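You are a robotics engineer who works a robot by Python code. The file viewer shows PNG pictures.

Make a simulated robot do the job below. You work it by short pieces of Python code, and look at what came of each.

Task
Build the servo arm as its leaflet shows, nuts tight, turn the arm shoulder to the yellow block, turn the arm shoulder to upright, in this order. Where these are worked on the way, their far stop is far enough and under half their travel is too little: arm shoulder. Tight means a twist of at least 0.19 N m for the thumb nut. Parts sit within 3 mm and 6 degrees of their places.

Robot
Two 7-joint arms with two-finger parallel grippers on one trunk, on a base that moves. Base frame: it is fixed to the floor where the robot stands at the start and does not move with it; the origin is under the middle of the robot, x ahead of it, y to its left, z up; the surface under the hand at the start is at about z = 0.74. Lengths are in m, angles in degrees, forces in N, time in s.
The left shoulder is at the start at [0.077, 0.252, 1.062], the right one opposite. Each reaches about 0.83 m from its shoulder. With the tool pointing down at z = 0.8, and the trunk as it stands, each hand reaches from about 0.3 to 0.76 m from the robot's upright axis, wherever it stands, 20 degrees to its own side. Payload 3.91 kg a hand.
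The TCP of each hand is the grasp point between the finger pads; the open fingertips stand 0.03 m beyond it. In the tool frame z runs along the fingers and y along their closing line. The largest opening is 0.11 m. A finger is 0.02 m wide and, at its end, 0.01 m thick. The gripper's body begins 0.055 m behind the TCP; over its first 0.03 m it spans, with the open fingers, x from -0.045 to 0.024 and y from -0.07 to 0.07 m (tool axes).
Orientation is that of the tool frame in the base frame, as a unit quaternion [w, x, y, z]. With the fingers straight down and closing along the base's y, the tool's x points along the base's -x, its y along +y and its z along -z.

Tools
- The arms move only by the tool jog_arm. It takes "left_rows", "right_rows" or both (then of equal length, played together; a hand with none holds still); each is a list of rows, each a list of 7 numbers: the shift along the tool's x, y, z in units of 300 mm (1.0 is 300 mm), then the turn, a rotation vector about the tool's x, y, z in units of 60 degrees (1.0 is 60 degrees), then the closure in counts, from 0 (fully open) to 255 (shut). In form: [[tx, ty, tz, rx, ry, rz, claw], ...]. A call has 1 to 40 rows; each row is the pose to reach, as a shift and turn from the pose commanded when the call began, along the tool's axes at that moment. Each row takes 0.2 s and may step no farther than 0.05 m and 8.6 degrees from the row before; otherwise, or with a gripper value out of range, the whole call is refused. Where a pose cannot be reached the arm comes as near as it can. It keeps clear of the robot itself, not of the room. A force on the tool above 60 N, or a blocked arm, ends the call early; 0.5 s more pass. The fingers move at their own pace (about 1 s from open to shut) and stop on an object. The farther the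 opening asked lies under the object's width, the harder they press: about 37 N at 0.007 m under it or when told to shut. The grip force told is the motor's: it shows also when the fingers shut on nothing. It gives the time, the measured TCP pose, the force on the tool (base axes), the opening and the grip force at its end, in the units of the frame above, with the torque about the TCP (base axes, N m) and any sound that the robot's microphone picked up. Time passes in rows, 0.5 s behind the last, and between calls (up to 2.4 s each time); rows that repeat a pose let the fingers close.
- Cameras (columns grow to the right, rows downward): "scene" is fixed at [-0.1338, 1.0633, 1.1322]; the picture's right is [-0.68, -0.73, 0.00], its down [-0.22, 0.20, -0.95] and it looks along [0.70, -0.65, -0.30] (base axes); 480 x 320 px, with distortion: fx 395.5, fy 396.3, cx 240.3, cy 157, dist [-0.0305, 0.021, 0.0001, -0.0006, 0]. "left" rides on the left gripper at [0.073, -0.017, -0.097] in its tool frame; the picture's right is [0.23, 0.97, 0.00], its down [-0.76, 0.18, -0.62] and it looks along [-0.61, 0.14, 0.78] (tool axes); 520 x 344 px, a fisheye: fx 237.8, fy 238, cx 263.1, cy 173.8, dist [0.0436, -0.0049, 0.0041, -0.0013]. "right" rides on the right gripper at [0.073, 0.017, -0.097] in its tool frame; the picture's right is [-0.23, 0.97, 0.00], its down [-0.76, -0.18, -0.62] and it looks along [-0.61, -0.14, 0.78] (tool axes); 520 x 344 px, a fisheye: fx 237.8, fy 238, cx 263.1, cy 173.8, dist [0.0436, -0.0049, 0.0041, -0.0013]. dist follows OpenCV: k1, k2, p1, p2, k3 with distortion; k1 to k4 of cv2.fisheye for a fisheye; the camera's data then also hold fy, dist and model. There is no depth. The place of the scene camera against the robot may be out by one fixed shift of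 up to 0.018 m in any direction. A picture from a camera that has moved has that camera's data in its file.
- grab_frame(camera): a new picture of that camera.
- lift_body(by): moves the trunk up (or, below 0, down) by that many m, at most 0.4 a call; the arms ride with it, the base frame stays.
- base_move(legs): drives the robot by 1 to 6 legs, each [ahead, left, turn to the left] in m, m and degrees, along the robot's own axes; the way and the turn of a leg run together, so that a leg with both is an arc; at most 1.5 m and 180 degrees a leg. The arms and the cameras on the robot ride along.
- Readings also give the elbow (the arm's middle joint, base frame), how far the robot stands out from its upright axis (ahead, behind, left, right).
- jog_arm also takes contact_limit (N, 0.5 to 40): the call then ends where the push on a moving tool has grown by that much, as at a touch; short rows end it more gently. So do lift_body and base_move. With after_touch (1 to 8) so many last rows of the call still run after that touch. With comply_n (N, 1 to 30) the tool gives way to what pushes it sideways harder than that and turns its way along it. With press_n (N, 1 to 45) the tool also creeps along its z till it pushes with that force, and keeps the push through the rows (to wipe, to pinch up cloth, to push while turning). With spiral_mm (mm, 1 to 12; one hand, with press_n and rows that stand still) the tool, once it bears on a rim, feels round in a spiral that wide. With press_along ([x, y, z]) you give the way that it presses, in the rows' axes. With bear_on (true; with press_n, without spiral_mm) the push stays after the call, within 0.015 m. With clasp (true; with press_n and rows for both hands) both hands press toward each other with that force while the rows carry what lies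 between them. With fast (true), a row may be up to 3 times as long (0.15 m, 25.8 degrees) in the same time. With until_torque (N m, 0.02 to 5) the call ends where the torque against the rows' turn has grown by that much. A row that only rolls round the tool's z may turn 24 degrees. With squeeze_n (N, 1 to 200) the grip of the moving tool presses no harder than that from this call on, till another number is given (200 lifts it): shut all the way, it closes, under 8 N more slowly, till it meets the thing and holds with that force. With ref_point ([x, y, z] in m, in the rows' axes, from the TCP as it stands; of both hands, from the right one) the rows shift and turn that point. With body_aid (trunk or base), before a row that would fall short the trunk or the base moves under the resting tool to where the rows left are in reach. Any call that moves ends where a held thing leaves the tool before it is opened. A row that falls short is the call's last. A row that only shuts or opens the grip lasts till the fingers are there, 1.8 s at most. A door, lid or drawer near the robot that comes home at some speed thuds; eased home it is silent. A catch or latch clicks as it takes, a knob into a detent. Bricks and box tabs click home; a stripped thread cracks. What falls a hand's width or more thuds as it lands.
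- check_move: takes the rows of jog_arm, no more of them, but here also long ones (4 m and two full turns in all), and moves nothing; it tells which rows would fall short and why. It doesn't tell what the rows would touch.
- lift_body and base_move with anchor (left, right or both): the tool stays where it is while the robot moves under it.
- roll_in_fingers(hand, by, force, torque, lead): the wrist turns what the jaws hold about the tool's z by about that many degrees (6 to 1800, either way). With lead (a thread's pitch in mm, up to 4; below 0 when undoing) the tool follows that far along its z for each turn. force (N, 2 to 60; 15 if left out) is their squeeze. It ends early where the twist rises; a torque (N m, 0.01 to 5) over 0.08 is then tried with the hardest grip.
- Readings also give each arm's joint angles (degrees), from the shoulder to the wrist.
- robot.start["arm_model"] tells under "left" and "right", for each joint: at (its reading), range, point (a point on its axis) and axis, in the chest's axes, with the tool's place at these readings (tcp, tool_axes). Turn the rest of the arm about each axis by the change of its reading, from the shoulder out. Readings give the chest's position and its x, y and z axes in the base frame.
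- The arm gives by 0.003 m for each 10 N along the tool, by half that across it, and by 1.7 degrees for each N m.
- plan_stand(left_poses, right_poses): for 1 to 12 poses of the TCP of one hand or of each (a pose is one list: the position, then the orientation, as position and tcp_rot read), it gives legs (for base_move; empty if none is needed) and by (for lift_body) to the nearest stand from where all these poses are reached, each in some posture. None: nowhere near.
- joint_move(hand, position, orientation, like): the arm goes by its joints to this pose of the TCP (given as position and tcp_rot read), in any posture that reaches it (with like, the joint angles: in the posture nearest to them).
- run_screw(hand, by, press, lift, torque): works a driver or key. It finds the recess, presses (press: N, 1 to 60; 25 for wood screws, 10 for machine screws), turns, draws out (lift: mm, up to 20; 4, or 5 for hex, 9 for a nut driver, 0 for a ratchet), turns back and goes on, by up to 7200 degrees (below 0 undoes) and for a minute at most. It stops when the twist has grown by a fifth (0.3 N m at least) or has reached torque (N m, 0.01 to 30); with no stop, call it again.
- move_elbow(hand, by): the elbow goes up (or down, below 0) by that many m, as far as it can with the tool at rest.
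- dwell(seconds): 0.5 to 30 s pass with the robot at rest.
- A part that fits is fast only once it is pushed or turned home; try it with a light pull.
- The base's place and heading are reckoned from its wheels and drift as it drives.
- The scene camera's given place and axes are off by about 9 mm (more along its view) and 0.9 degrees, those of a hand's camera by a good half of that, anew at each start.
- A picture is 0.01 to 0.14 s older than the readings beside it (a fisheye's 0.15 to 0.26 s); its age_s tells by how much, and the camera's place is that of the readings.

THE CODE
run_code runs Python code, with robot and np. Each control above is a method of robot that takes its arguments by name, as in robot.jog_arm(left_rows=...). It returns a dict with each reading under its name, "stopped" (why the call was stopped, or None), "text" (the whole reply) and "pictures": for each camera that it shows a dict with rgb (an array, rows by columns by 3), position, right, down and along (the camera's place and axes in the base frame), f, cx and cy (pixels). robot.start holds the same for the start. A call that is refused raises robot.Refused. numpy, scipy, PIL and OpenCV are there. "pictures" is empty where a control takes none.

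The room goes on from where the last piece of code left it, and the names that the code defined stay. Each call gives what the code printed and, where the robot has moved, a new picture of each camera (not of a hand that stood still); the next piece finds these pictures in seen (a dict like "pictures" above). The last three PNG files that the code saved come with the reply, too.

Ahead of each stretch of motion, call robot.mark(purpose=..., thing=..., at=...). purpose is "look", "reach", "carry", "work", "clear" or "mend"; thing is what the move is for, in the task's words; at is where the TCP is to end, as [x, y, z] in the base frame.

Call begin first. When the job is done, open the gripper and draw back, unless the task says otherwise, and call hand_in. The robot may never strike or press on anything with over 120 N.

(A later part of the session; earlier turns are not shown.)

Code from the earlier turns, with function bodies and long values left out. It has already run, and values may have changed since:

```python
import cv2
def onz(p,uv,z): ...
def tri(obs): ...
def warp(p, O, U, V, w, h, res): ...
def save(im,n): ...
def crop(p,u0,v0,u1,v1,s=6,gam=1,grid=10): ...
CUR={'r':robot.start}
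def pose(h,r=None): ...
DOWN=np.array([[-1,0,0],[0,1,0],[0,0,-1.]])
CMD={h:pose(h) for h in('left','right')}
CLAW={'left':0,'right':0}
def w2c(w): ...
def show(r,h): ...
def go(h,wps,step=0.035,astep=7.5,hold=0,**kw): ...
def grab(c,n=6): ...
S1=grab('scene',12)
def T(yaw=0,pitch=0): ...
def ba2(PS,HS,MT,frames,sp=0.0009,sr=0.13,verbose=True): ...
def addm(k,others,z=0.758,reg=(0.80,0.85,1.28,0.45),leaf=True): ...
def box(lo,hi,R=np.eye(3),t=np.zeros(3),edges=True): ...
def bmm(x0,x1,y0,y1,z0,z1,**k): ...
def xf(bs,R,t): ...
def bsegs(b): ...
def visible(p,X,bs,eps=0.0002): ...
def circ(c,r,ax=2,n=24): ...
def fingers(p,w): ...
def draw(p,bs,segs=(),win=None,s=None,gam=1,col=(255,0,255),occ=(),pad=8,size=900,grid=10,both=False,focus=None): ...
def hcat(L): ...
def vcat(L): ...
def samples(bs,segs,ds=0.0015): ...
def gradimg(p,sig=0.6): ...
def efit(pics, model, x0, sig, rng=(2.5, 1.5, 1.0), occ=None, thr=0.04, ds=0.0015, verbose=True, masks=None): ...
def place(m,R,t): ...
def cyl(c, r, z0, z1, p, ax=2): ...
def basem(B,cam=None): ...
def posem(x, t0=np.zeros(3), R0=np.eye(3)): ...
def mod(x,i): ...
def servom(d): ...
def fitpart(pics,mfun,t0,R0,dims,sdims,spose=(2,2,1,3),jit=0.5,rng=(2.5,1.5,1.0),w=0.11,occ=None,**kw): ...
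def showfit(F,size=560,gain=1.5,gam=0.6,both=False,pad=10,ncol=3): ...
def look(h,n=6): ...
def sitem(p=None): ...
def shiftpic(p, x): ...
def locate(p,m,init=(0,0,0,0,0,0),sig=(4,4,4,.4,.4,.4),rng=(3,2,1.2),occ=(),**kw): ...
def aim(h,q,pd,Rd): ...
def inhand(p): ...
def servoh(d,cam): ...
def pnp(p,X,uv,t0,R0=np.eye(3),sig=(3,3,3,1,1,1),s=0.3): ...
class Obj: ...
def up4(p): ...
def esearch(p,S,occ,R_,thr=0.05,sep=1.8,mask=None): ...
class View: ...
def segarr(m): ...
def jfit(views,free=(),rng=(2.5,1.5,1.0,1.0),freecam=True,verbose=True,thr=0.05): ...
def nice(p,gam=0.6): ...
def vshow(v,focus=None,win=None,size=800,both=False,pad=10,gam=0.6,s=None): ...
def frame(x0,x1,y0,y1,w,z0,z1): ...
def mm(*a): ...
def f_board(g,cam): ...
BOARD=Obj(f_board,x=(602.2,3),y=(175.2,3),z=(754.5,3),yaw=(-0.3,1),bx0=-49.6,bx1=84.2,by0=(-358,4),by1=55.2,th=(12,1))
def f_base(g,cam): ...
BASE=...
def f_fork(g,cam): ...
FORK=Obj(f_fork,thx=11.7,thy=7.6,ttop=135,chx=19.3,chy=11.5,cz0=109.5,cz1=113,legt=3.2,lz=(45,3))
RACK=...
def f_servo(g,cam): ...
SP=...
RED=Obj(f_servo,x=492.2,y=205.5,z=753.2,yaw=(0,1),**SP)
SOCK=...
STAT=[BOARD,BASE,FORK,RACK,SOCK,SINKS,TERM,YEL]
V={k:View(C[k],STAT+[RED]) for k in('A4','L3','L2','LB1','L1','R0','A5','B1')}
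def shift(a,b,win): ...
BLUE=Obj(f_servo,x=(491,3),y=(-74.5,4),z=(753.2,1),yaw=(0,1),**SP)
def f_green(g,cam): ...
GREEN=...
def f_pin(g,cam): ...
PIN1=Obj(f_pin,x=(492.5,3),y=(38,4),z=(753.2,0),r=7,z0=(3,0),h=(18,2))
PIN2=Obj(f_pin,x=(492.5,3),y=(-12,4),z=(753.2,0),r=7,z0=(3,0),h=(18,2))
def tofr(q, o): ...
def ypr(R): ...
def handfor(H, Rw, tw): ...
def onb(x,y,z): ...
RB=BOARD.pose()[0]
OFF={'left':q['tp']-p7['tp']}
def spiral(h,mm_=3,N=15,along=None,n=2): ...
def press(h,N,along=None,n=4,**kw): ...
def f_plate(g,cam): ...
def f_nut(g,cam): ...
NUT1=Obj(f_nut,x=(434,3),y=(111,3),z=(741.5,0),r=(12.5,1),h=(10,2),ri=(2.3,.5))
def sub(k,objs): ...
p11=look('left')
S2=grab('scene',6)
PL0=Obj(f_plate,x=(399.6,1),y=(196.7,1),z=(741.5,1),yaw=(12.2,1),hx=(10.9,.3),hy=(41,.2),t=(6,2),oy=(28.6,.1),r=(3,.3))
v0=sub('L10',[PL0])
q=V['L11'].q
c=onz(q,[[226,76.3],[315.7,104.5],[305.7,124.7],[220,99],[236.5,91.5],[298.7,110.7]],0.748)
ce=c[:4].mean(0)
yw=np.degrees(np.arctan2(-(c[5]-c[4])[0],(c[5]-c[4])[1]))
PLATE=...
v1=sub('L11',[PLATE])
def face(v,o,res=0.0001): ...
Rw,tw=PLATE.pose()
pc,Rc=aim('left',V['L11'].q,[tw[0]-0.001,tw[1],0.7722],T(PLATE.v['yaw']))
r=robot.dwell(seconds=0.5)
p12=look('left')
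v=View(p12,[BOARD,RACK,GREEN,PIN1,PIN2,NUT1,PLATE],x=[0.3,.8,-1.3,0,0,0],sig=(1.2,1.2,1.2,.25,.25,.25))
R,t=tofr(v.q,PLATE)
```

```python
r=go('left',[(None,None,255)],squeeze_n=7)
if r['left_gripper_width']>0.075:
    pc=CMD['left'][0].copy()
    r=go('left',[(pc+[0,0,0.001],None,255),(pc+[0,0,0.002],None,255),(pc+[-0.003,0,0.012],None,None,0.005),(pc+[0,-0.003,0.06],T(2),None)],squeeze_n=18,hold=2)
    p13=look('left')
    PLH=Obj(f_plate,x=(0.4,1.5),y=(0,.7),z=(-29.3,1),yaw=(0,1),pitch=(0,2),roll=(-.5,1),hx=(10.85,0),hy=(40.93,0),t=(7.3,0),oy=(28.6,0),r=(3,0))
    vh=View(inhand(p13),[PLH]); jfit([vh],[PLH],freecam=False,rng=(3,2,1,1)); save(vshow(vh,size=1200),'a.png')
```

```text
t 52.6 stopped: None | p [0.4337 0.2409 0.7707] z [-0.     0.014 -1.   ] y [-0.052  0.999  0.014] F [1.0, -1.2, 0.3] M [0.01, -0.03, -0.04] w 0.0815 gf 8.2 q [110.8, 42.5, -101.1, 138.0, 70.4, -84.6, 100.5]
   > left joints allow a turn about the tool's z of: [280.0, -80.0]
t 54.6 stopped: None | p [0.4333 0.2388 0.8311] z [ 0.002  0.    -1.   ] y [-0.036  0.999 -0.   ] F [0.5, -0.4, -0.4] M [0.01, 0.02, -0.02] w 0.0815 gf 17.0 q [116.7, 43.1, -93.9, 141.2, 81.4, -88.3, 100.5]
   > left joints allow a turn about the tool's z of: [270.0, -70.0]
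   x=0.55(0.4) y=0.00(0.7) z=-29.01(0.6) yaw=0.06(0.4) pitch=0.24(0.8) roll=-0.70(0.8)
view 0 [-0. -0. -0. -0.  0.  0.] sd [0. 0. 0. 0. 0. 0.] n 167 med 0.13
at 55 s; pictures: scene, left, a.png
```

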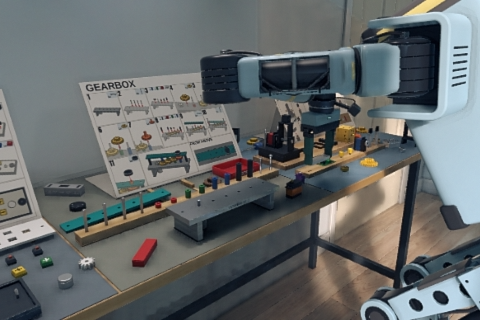

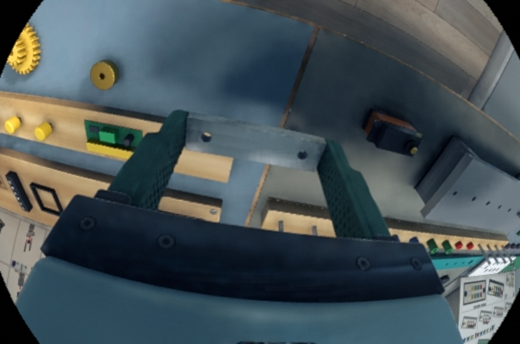

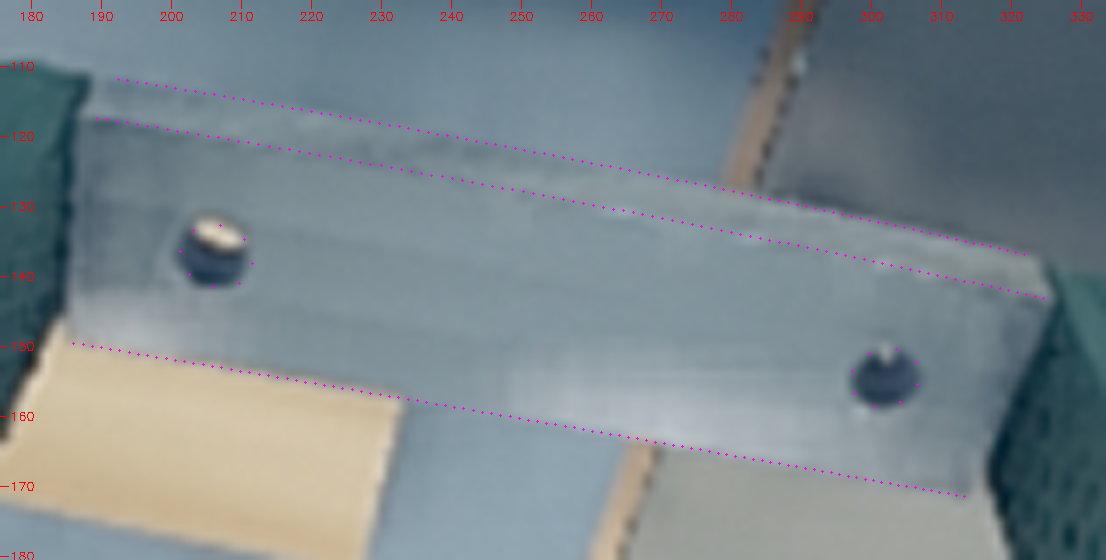

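```python
X,e=tri([(V['L3'].q,(260.5,99)),(V['L2'].q,(271.2,115)),(V['LB1'].q,(75,105.3)),(V['A4'].q,(451.5,151))]); print('studL',(X-BOARD.pose()[1])@RB*1e3,e)
X,e=tri([(V['L3'].q,(235.6,153.7)),(V['L2'].q,(240.8,144)),(V['L9'].q,(199.5,151.8)),(V['A4'].q,(420,150))]); print('studR',(X-BOARD.pose()[1])@RB*1e3,e)
RED.parent=BOARD; RED.set(x=(51.8,1),y=(0,.5),z=(27.4,1),yaw=(0,1),H=40.3,hz=27.7)
for k in SP: RED.sd[k]=0
PLH.set(y=0,pitch=0.1,roll=-0.6)
pg,Rg=handfor(PLH,RB,onb(56.3,0,67.7)); print(pg)
robot.mark(purpose='carry',thing='clamp plate',at=list(map(float,pg)))
r=go('left',[([0.48,0.22,0.90],None,None),([0.55,0.195,0.938],Rg,None),([0.63,0.177,0.938],Rg,None),(pg+[0,0,0.065],Rg,None),(pg+[0,0,0.027],Rg,None,0.02)],hold=2)
p14=look('left'); v=View(p14,STAT+[GREEN,PIN1,PIN2],sig=(1.2,1.2,1.2,.25,.25,.25),held=[PLH]); jfit([v],rng=(2,1.2,1)); V['L13']=v
print(v.q['tp']-pg,ypr(v.q['tR']@Rg.T))
save(vshow(v,win=[120,0,380,200],s=6),'a.png')
```

```text
studL [56.29492251 29.09129455 85.1861309 ] [1.0, 0.8, 1.8, 0.7]
studR [ 56.41339552 -29.03618715  87.69887606] [0.1, 0.2, 0.9, 0.7]
[0.65720436 0.17420411 0.85190691]
t 57.5 stopped: None | p [0.6563 0.1748 0.8792] z [ 0.     0.006 -1.   ] y [0.004 1.    0.006] F [-0.3, 0.1, -1.8] M [0.03, 0.05, -0.01] w 0.0815 gf 17.0 q [122.8, 22.9, -89.4, 89.0, 90.4, -91.0, 66.0]
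   > left joints allow a turn about the tool's z of: [230.0, -100.0]
view 0 [ 1.58  0.02 -1.31  0.    0.18  0.06] sd [0.1  0.07 0.11 0.03 0.04 0.02] n 862 med 0.25
[0.00013676 0.0000959  0.02723485] [-0.08  0.29 -0.28]
at 57 s; pictures: scene, left, a.png
```

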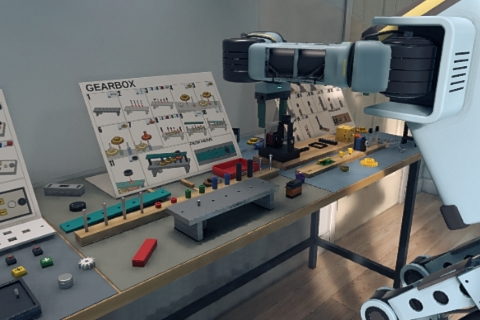

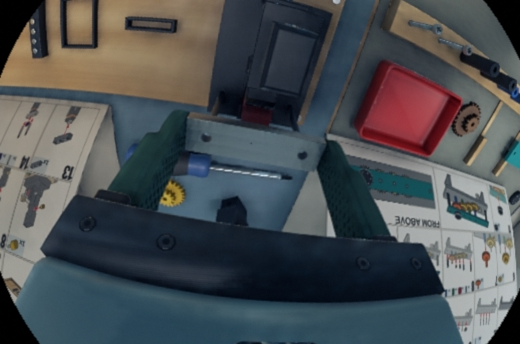

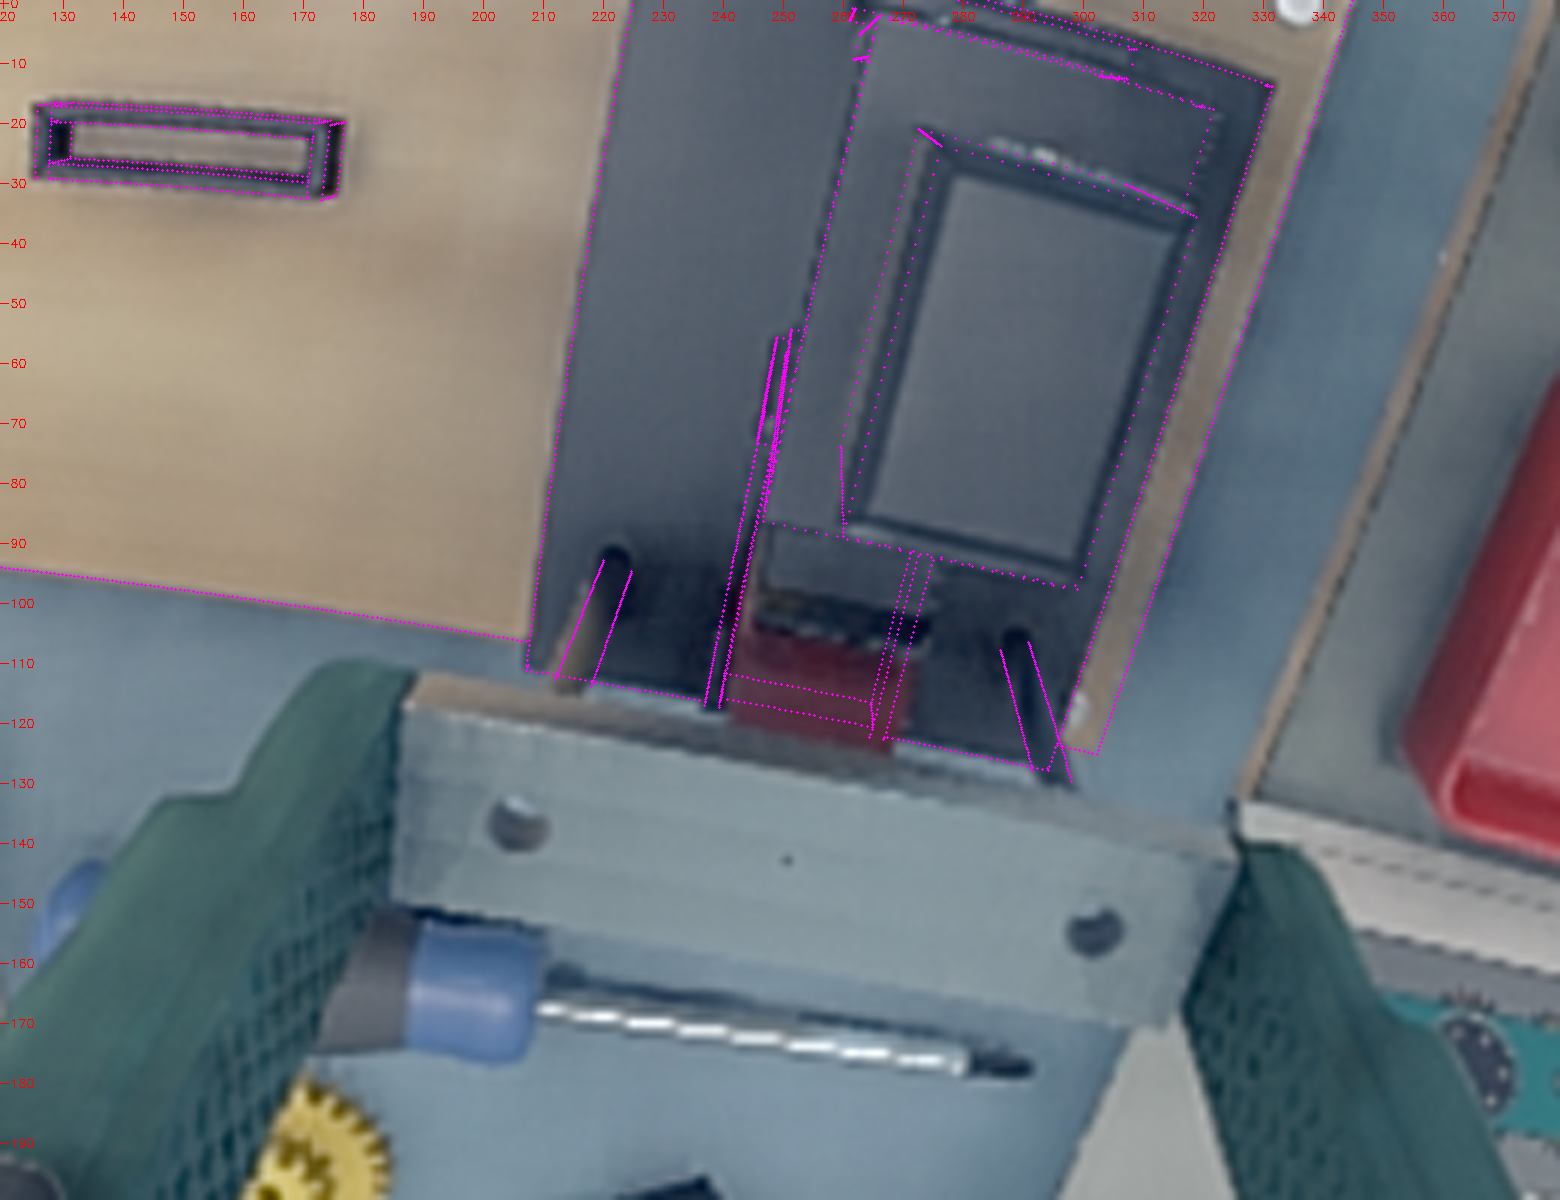

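```python
OFF['left']=v.q['tp']-p14['tp']
pc,Rc=aim('left',v.q,pg,Rg); Rc=CMD['left'][1]
r=go('left',[(pc+[0,0,0.015],Rc,None,0.003),(pc+[0,0,-0.005],Rc,None,0.004)],contact_limit=4)
print('above goal mm',(pose('left')[0]+OFF['left']-pg)*1e3)
```

```text
t 60.0 stopped: stopped in row 10 (left hand): the force on the tool changed by as much as was asked; the commanded pose now lies on the row's line, as far along as the tool got | p [0.6567 0.1738 0.8536] z [ 0.     0.004 -1.   ] y [0.004 1.    0.004] F [-0.2, 0.1, 0.6] M [0.02, 0.01, 0.0] w 0.0815 gf 17.5 q [120.3, 22.7, -90.2, 88.7, 88.1, -89.2, 65.9]
   > left joints allow a turn about the tool's z of: [230.0, -100.0]
   > stopped in row 10 (left hand): the force on the tool changed by as much as was asked; the commanded pose now lies on the row's line, as far along as the tool got
above goal mm [ 0.77206141 -0.27418282  0.17380965]
at 60 s; pictures: scene, left
```

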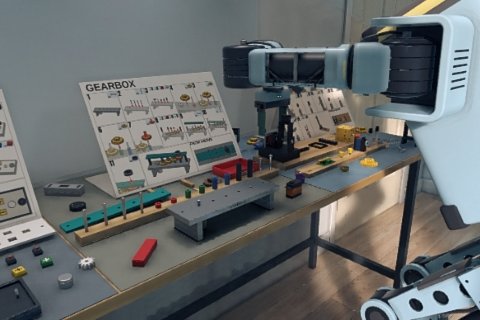

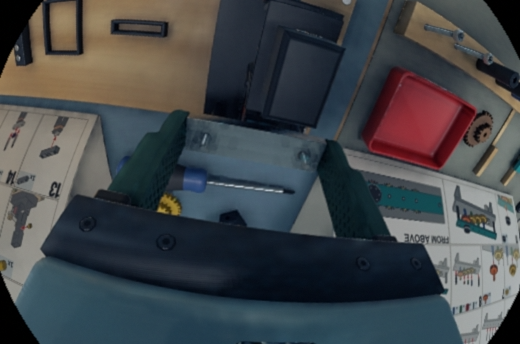

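```python
pc=CMD['left'][0].copy()
robot.mark(purpose='clear',thing='clamp plate',at=[0.655,0.174,0.93])
r=go('left',[(pc,None,w2c(0.092)),(pc+[0,0,0.03],None,None)],squeeze_n=7,hold=2)
p15=look('left')
robot.mark(purpose='reach',thing='thumb nut',at=[0.4316,0.1074,0.772])
r=go('left',[(pc+[-0.01,0,0.07],None,None),([0.55,0.15,0.92],None,None),([0.46,0.115,0.86],None,w2c(0.055)),([0.4316,0.1074,0.80],T(0),w2c(0.045))],hold=2)
p16=look('left'); NUT1.set(x=(431.6,1.5),y=(107.4,1.5),z=(740.8,0),r=(12.2,.2),h=(11.6,.5),ri=(2.7,.3))
v=View(p16,[BOARD,RACK,GREEN,PIN1,PIN2,NUT1,BLUE,BASE,SOCK],sig=(1.2,1.2,1.2,.25,.25,.25)); jfit([v],[NUT1],rng=(2,1.2,1)); V['L14']=v
print(v.q['tp'],ypr(v.q['tR']@DOWN.T))
save(vshow(v,win=[120,60,380,220],s=5),'a.png')
PLATE.parent=BOARD; PLATE.set(x=(56.3,1),y=(0,1),z=(67.7,1),yaw=(0,1),pitch=(0,1),roll=(0,1),t=(7,.5))
w=View(p15,STAT+[PLATE,RED],sig=(1.2,1.2,1.2,.25,.25,.25)); jfit([w],[PLATE,RED],rng=(2,1.2,1)); V['L15']=w
save(vshow(w,win=[170,20,340,170],s=5,both=True),'b.png')
```

```text
t 61.2 stopped: None | p [0.6576 0.1751 0.8848] z [ 0.     0.004 -1.   ] y [0.004 1.    0.004] F [-0.7, -0.2, -1.1] M [0.01, -0.02, -0.03] w 0.0921 gf 0.1 q [122.5, 22.8, -88.2, 88.7, 90.1, -92.1, 65.8]
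   > left joints allow a turn about the tool's z of: [230.0, -100.0]
t 64.3 stopped: None | p [0.4317 0.1076 0.7996] z [ 0.006 -0.002 -1.   ] y [ 0.002  1.    -0.002] F [0.0, -0.1, 0.5] M [0.01, 0.02, -0.04] w 0.0623 gf 0.1 q [114.1, 16.2, -97.6, 125.8, 77.7, -86.6, 110.6]
   > left joints allow a turn about the tool's z of: [280.0, -60.0]
   x=431.93(0.3) y=107.23(0.1) r=12.33(0.1) h=11.69(0.5) ri=2.70(0.3)
view 0 [ 0.22  1.41 -0.63 -0.05  0.03 -0.06] sd [0.24 0.21 0.23 0.04 0.09 0.04] n 606 med 0.23
[0.43153499 0.10753074 0.79886721] [-0.04 -0.3  -0.31]
   x=56.96(0.2) y=-0.72(0.1) z=67.72(0.5) yaw=-0.39(0.4) pitch=0.63(0.8) roll=-0.06(0.9) t=7.44(0.3) r=3.00(0.3)
   x=51.71(0.3) y=-0.71(0.2) z=26.79(0.9) yaw=0.39(0.7)
view 0 [ 0.77 -0.07 -0.24 -0.15  0.19  0.05] sd [0.17 0.09 0.15 0.04 0.07 0.03] n 882 med 0.23
at 65 s; pictures: scene, left, a.png, b.png
```

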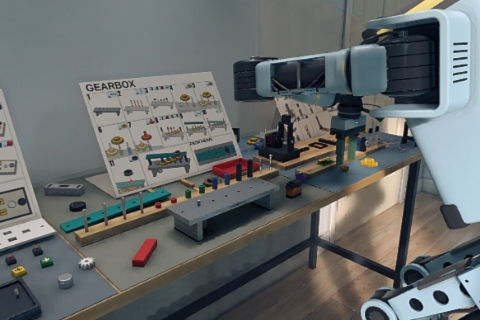

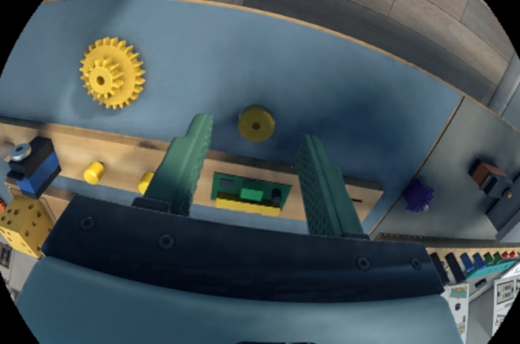

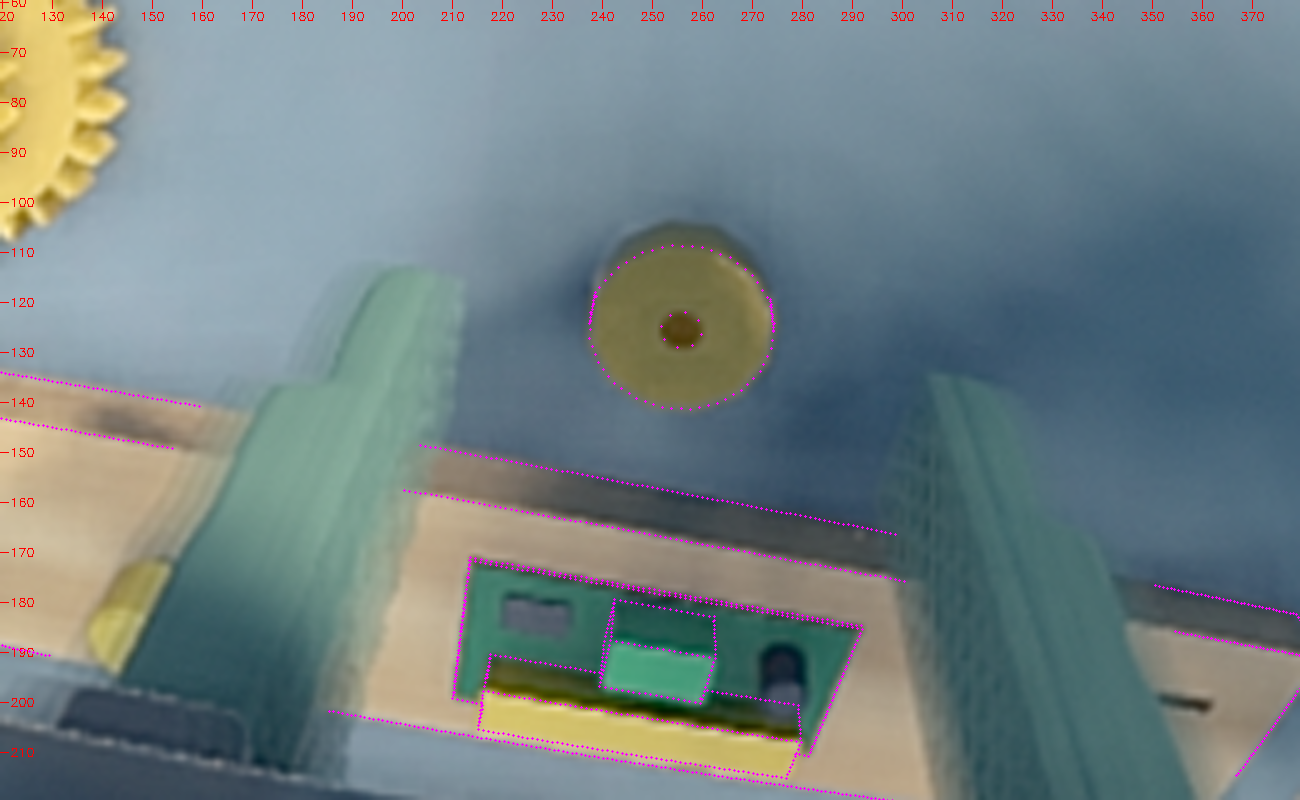

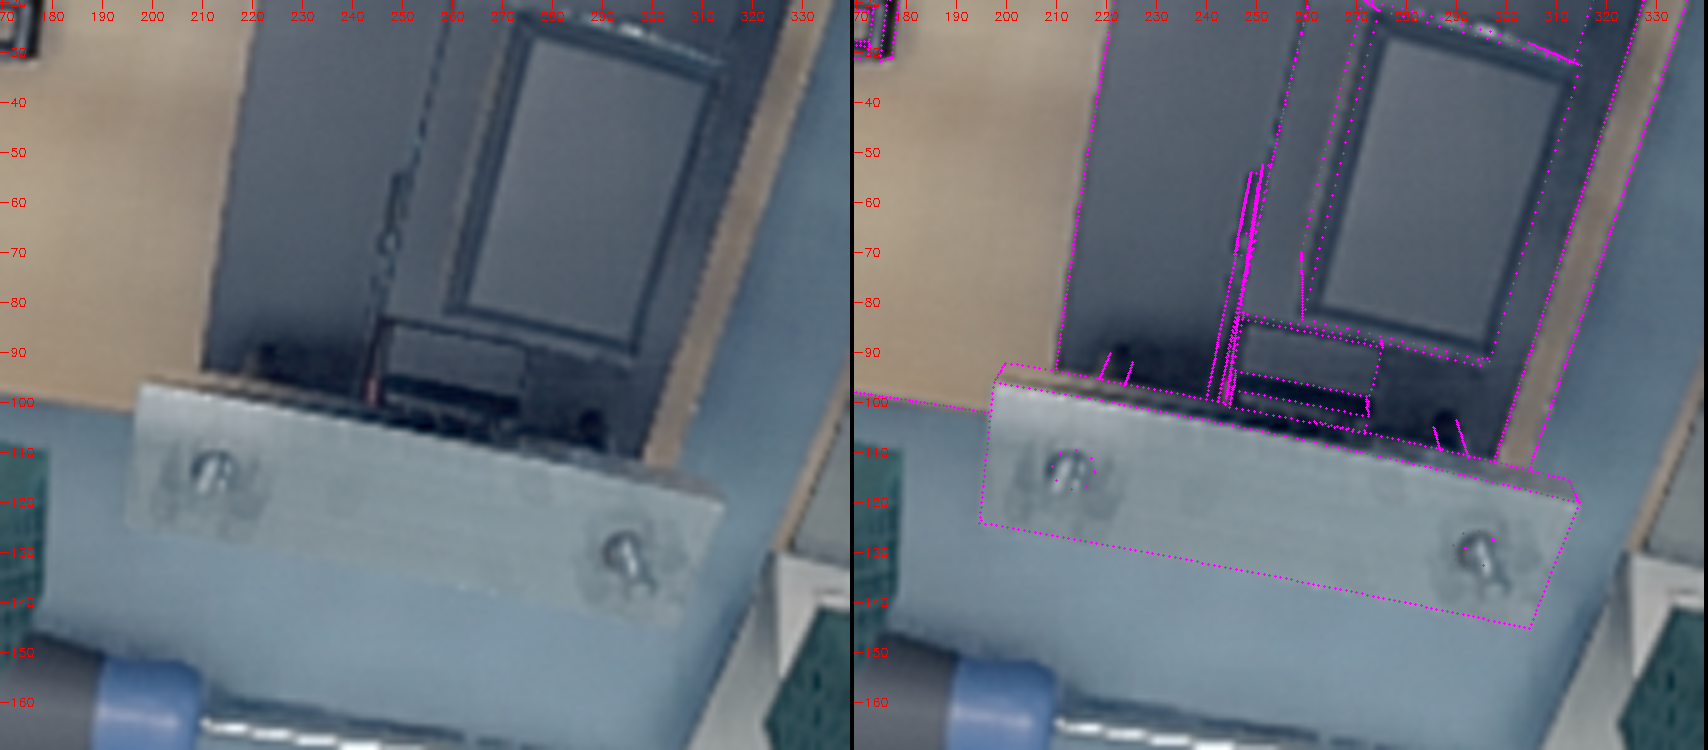

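```python
pc,Rc=aim('left',v.q,[0.4319,0.1072,0.772],T(0))
r=go('left',[(pc+[0,0,0.01],Rc,w2c(0.036),0.018),(pc,Rc,w2c(0.033),0.005)],squeeze_n=12,hold=1)
r=go('left',[(None,None,255)],squeeze_n=12)
robot.mark(purpose='carry',thing='thumb nut',at=[0.658,0.203,0.87])
pc=CMD['left'][0].copy()
r=go('left',[(pc+[0,0,0.015],None,None,0.008),(pc+[0.01,0.005,0.06],None,None)],hold=2)
p17=look('left')
NUTH=Obj(f_nut,x=(0,1),y=(0,.5),z=(-31.2,1),pitch=(0,1),roll=(0,.5),r=(12.3,0),h=(11.6,0),ri=(2.7,.2))
vh=View(inhand(p17),[NUTH]); jfit([vh],[NUTH],freecam=False,rng=(3,2,1,1)); save(vshow(vh,size=700,both=True,pad=20),'a.png')
```

```text
t 66.1 stopped: None | p [0.4318 0.1065 0.7723] z [-0.006  0.004 -1.   ] y [0.002 1.    0.004] F [0.2, -0.1, 0.3] M [0.01, 0.01, 0.0] w 0.0353 gf 0.0 q [112.5, 15.6, -100.7, 123.8, 75.1, -84.5, 109.9]
   > left joints allow a turn about the tool's z of: [280.0, -70.0]
t 67.2 stopped: None | p [0.4318 0.1066 0.7722] z [-0.006  0.004 -1.   ] y [0.002 1.    0.004] F [-0.4, 0.1, -0.4] M [-0.01, 0.02, 0.02] w 0.024 gf 10.1 q [112.5, 15.6, -100.7, 123.8, 75.0, -84.5, 109.9]
   > left joints allow a turn about the tool's z of: [280.0, -70.0]
t 68.5 stopped: None | p [0.442  0.1132 0.8325] z [-0.006  0.002 -1.   ] y [0.002 1.    0.002] F [-0.3, 0.2, 1.2] M [-0.01, 0.04, -0.01] w 0.024 gf 10.0 q [117.8, 17.5, -93.6, 125.8, 83.9, -88.7, 108.5]
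   > left joints allow a turn about the tool's z of: [280.0, -60.0]
   x=-0.26(0.4) y=-0.14(0.1) z=-30.06(0.5) pitch=-0.60(0.6) roll=-0.12(0.4) ri=2.70(0.2)
view 0 [ 0.  0. -0.  0.  0.  0.] sd [0. 0. 0. 0. 0. 0.] n 65 med 0.32
at 69 s; pictures: scene, left, a.png
```

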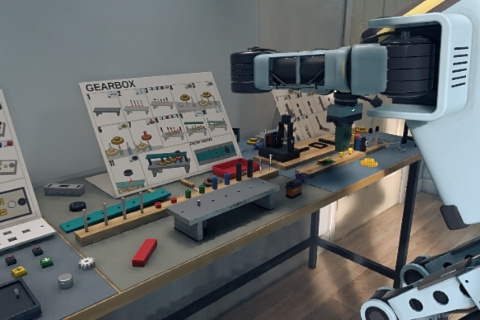

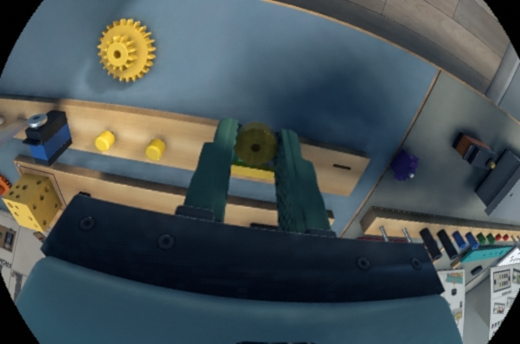

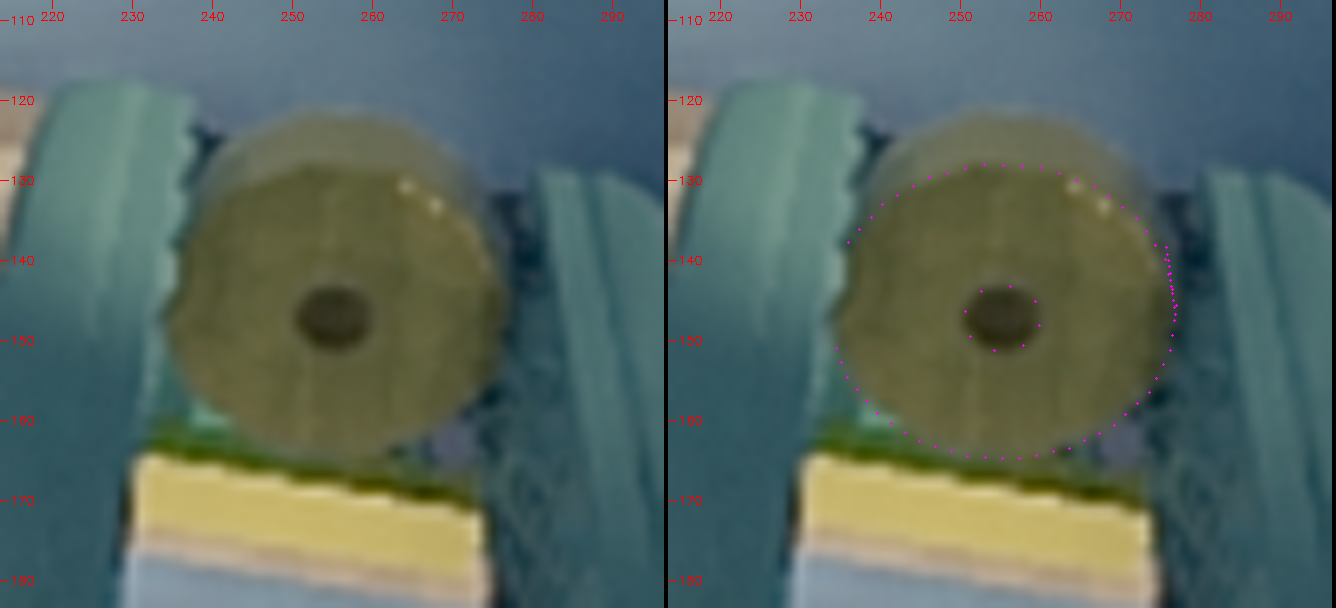

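```python
NUTH.set(x=0.2,y=-0.1,z=-31.3,pitch=0,roll=0,h=12)
pg,Rg=handfor(NUTH,RB,onb(56.3,28.7,87)); print(pg)
r=go('left',[([0.49,0.14,0.905],None,None),([0.55,0.175,0.938],Rg,None),([0.635,0.2,0.938],Rg,None),(pg+[0,0,0.04],Rg,None),(pg+[0,0,0.007],Rg,None,0.018)],hold=2)
p18=look('left'); v=View(p18,STAT+[GREEN,PLATE,RED],sig=(1.2,1.2,1.2,.25,.25,.25),held=[NUTH]); jfit([v],rng=(2,1.2,1)); V['L16']=v
print(v.q['tp']-pg,ypr(v.q['tR']@Rg.T))
save(vshow(v,win=[120,0,340,200],s=6),'a.png')
```

```text
[0.65768065 0.20330619 0.8735037 ]
t 71.4 stopped: None | p [0.6569 0.2029 0.8809] z [ 0.002  0.002 -1.   ] y [0.004 1.    0.002] F [-0.9, -0.2, -0.5] M [-0.03, 0.01, -0.01] w 0.024 gf 10.2 q [121.7, 27.3, -88.0, 91.5, 89.4, -91.9, 64.2]
   > left joints allow a turn about the tool's z of: [230.0, -110.0]
view 0 [ 0.71  0.48  0.77 -0.08  0.16  0.26] sd [0.12 0.06 0.13 0.04 0.05 0.02] n 787 med 0.25
[-0.00044137  0.00080949  0.0076415 ] [-0.1   0.03  0.38]
at 71 s; pictures: scene, left, a.png
```

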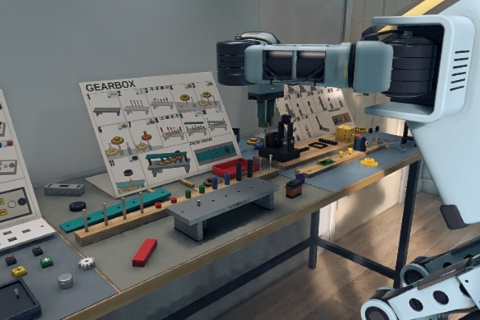

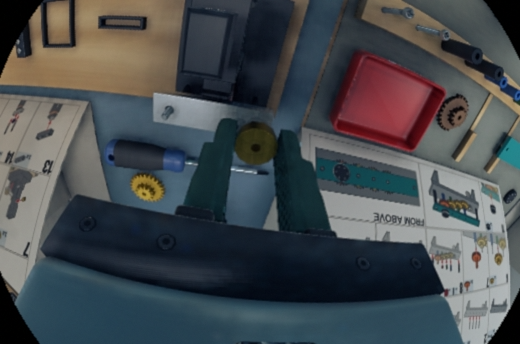

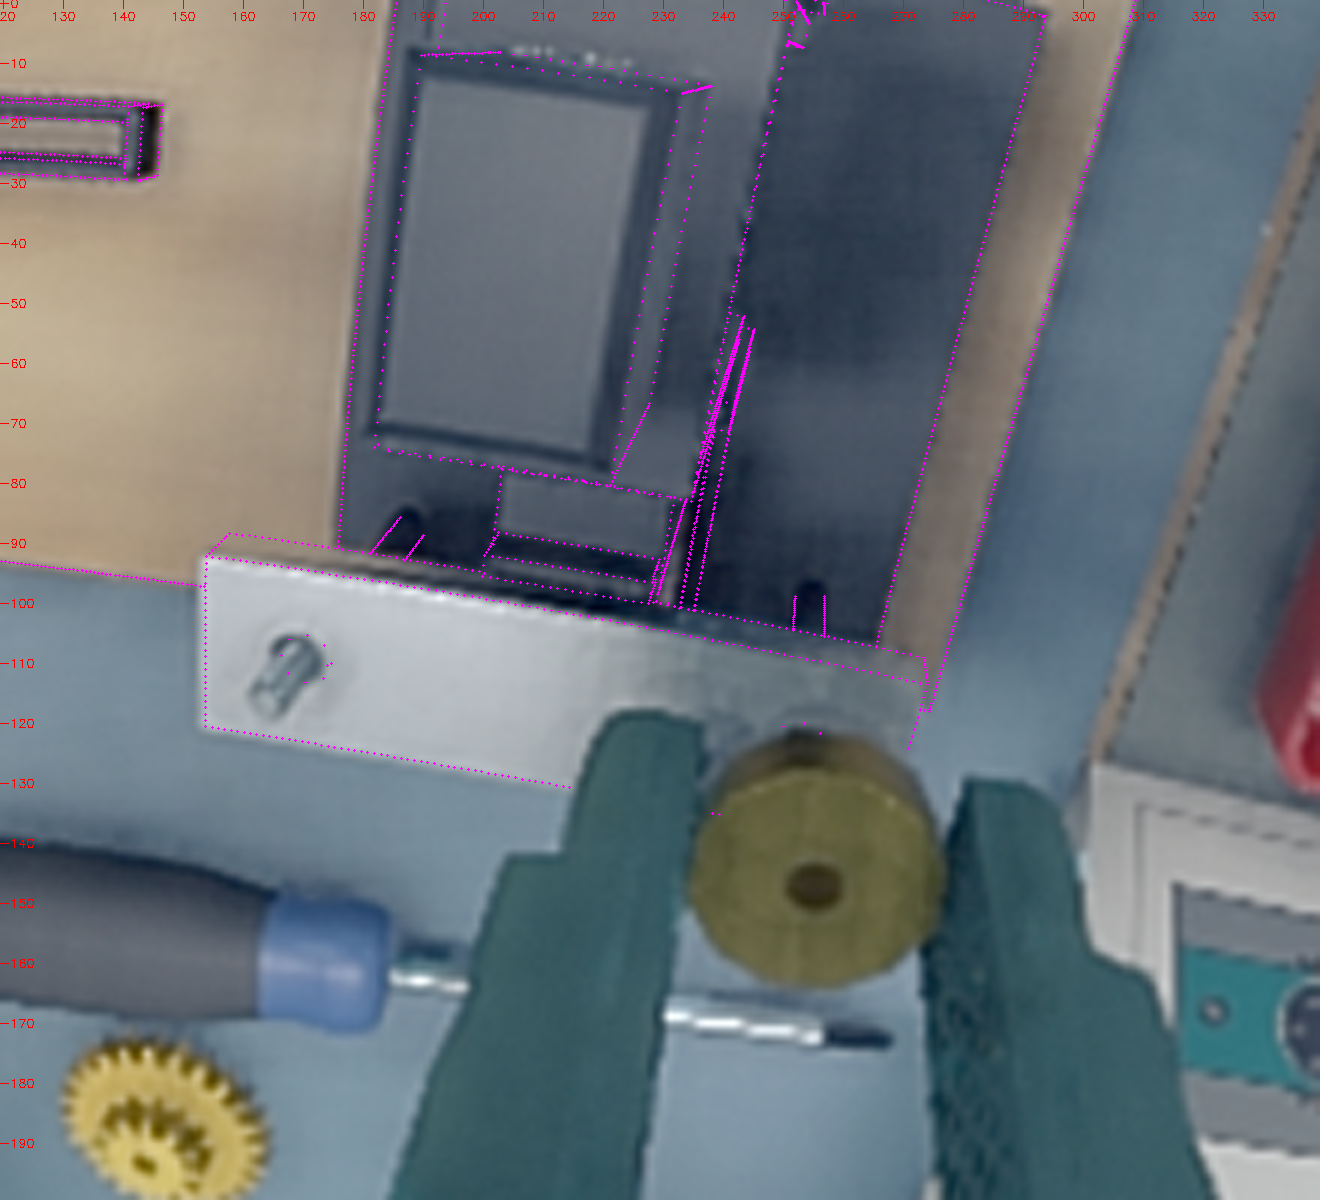

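```python
OFF['left']=v.q['tp']-p18['tp']
pc,Rc=aim('left',v.q,pg,Rg); Rc=CMD['left'][1]
r=go('left',[(pc+[0,0,0.003],Rc,None,0.003),(pc+[0,0,-0.015],Rc,None,0.002)],contact_limit=3)
print('above stud top mm',(pose('left')[0]+OFF['left']-pg)*1e3)
```

```text
t 73.0 stopped: stopped in row 5 (left hand): the force on the tool changed by as much as was asked; the commanded pose now lies on the row's line, as far along as the tool got | p [0.6568 0.2031 0.8747] z [ 0.002  0.002 -1.   ] y [0.002 1.    0.002] F [-0.2, 0.7, -0.7] M [-0.02, 0.07, -0.01] w 0.024 gf 9.8 q [121.1, 27.1, -88.1, 91.2, 88.9, -91.4, 64.1]
   > left joints allow a turn about the tool's z of: [230.0, -100.0]
   > stopped in row 5 (left hand): the force on the tool changed by as much as was asked; the commanded pose now lies on the row's line, as far along as the tool got
above stud top mm [-0.41686861  0.60578704  1.83290204]
at 73 s; pictures: scene, left
```

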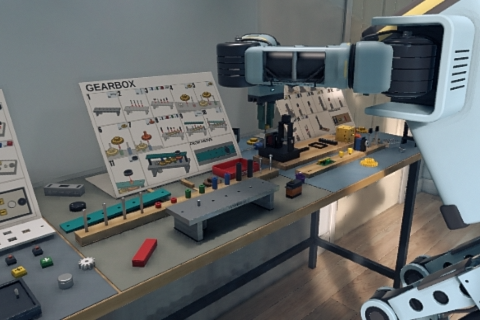

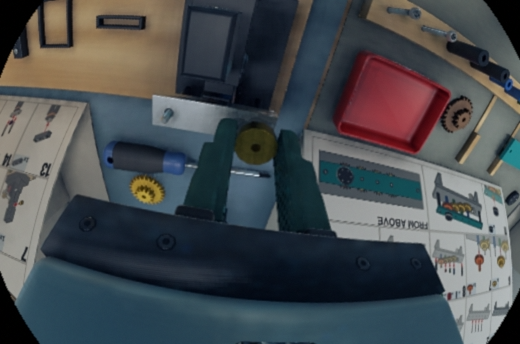

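```python
robot.mark(purpose='work',thing='thumb nut',at=list(map(float,pg)))
r=robot.jog_arm(left_rows=[[0,0,0,0,0,0,255]]*2,press_n=6,spiral_mm=2,squeeze_n=30); CUR['r']=r; CMD['left']=pose('left'); show(r,'left')
print('above stud top mm',(pose('left')[0]+OFF['left']-pg)*1e3)
p19=look('left'); save(hcat([crop(nice(p18),215,100,300,180,9),crop(nice(p19),215,100,300,180,9)]),'a.png')
```

```text
t 79.7 stopped: stopped in row 2 (left hand): it sank and bears again, or is held from two sides; the commanded pose is now the measured one | p [0.658  0.2035 0.8664] z [ 0.014  0.    -1.   ] y [-0.002  1.    -0.   ] F [1.9, 0.2, 0.4] M [-0.04, -0.04, 0.01] w 0.0224 gf 23.2 q [119.8, 27.4, -87.8, 91.7, 87.3, -90.9, 64.4]
   > left joints allow a turn about the tool's z of: [230.0, -110.0]
   > the left tool went since the first touch: [0.0002, 0.0001, -0.0003]
   > stopped in row 2 (left hand): it sank and bears again, or is held from two sides; the commanded pose is now the measured one
above stud top mm [ 0.78313139  1.00578704 -6.46709796]
at 80 s; pictures: scene, left, a.png
```

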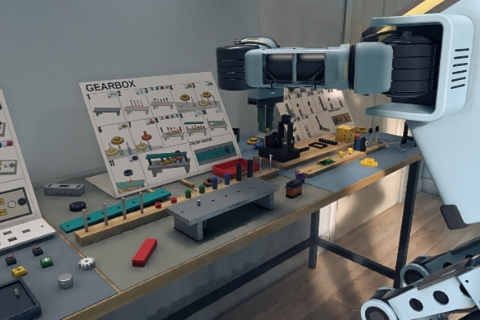

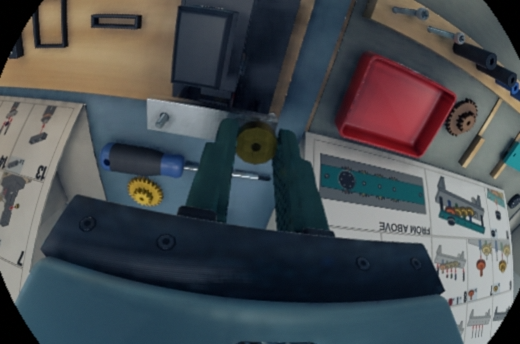

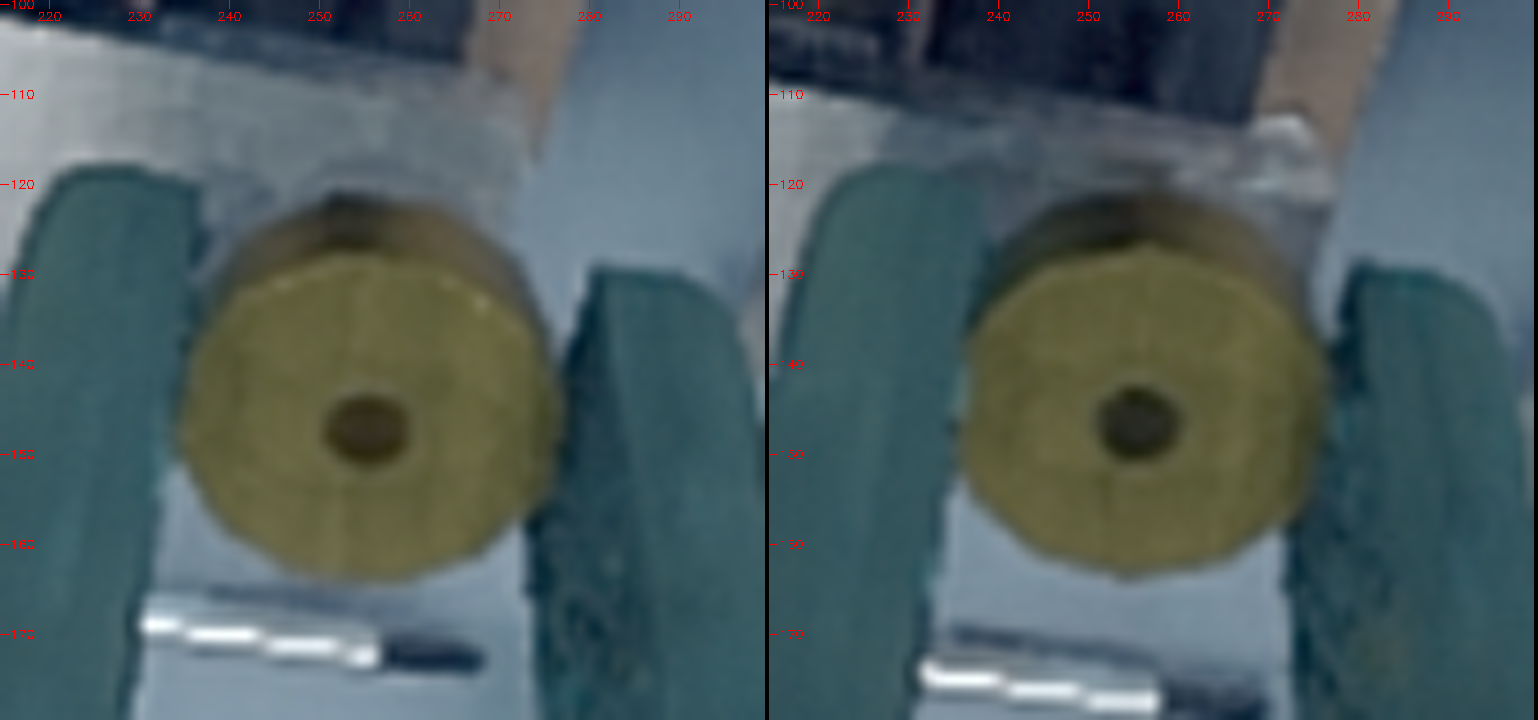

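```python
def roll(h,**k):
    r=robot.roll_in_fingers(hand=h,**k); CUR['r']=r; CMD[h]=pose(h); CLAW[h]=w2c(r[h+'_gripper_width']); show(r,h); return r
def settle(h=None):
    r=robot.dwell(seconds=0.5); CUR['r']=r; return r
def nutz(h,sy,z0,objs,held=()):
    p=look(h); N=Obj(f_nut,x=(56.3,.3),y=(sy,.3),z=(z0,3),r=(11.7,.3),h=(12,0),ri=(2.6,.3)); N.parent=BOARD
    v=View(p,objs,sig=(1.2,1.2,1.2,.25,.25,.25)); jfit([v],rng=(2,1.2,1),verbose=False); v.objs.append(N); jfit([v],[N],freecam=False,rng=(4,2,1,1)); return v,N
v,N=nutz('left',28.7,80.5,STAT+[PLATE,RED]); im0=vshow(v,focus=[N],size=600,pad=20)
r=roll('left',by=360,force=15,torque=0.27,lead=1.0); settle()
v,N=nutz('left',28.7,79,STAT+[PLATE,RED]); save(hcat([im0,vshow(v,focus=[N],size=600,pad=20)]),'a.png')
```

```text
x=56.17(0.3) y=28.57(0.1) z=78.39(0.5) r=12.43(0.1) ri=2.60(0.3)
view 0 [ 0.  0. -0.  0. -0.  0.] sd [0. 0. 0. 0. 0. 0.] n 591 med 0.39
t 96.0 stopped: None | p [0.6573 0.204  0.8661] z [ 0.01  -0.004 -1.   ] y [-0.002 -1.     0.004] F [0.0, -0.4, -0.3] M [-0.01, -0.02, 0.01] w 0.0354 gf 0.2 q [108.1, 25.6, -71.5, 91.8, 77.0, -102.0, -117.3]
   > fingers rolled: 360.0
   > strokes: 3
   x=56.45(0.3) y=28.37(0.1) z=80.56(0.5) r=12.29(0.1) ri=2.60(0.3)
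view 0 [ 0.  0. -0. -0. -0.  0.] sd [0. 0. 0. 0. 0. 0.] n 896 med 0.5
at 97 s; pictures: scene, left, a.png
```

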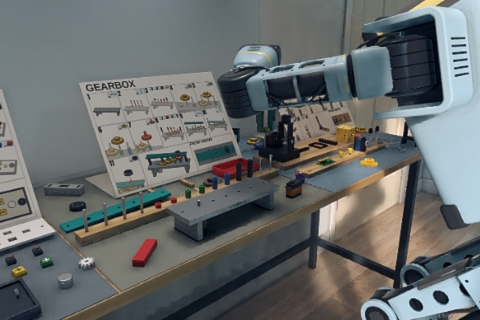

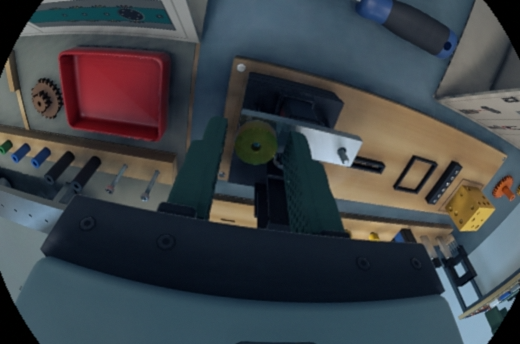

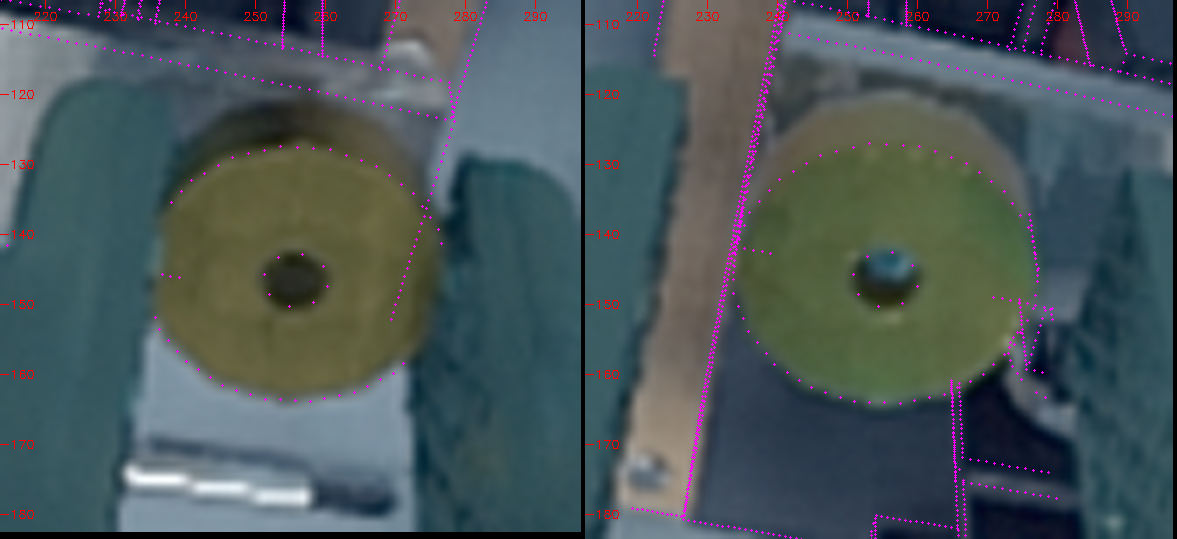

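```python
def ringsegs(hx,hy,z): 
    P=[mm(-hx,-hy,z),mm(hx,-hy,z),mm(hx,hy,z),mm(-hx,hy,z)]; return [(P[i],P[(i+1)%4]) for i in range(4)]
def f_fork(g,cam):
    zc=g.ttop-g.ch
    return [bmm(-g.thx,g.thx,-g.thy,g.thy,g.cz1,zc),bmm(-g.thx+g.cw+.05,g.thx-g.cw-.05,-g.thy+g.cw+.05,g.thy-g.cw-.05,zc,g.ttop,edges=False),bmm(-g.chx,g.chx,-g.chy,g.chy,g.cz0,g.cz1),bmm(-g.chx,-g.chx+g.legt,-g.chy,g.chy,g.lz,g.cz0),bmm(g.chx-g.legt,g.chx,-g.chy,g.chy,g.lz,g.cz0)],ringsegs(g.thx-g.cw,g.thy-g.cw,g.ttop)
FORK.fn=f_fork; FORK.set(ch=(1.5,.7),cw=(1.3,.7),ttop=(135,1))
p20=v.p
v=View(p20,STAT+[PLATE,RED,GREEN,PIN1,PIN2,BLUE],sig=(2,2,2,.3,.3,.3)); jfit([v],rng=(5,4,3,2,1.2,1))
save(vshow(v,win=[200,30,510,240],s=5),'a.png')
```

```text
view 0 [ 0.72  0.65 -1.04 -0.13  0.04 -0.01] sd [0.14 0.1  0.16 0.02 0.04 0.03] n 1043 med 0.24
at 97 s; pictures: a.png
```

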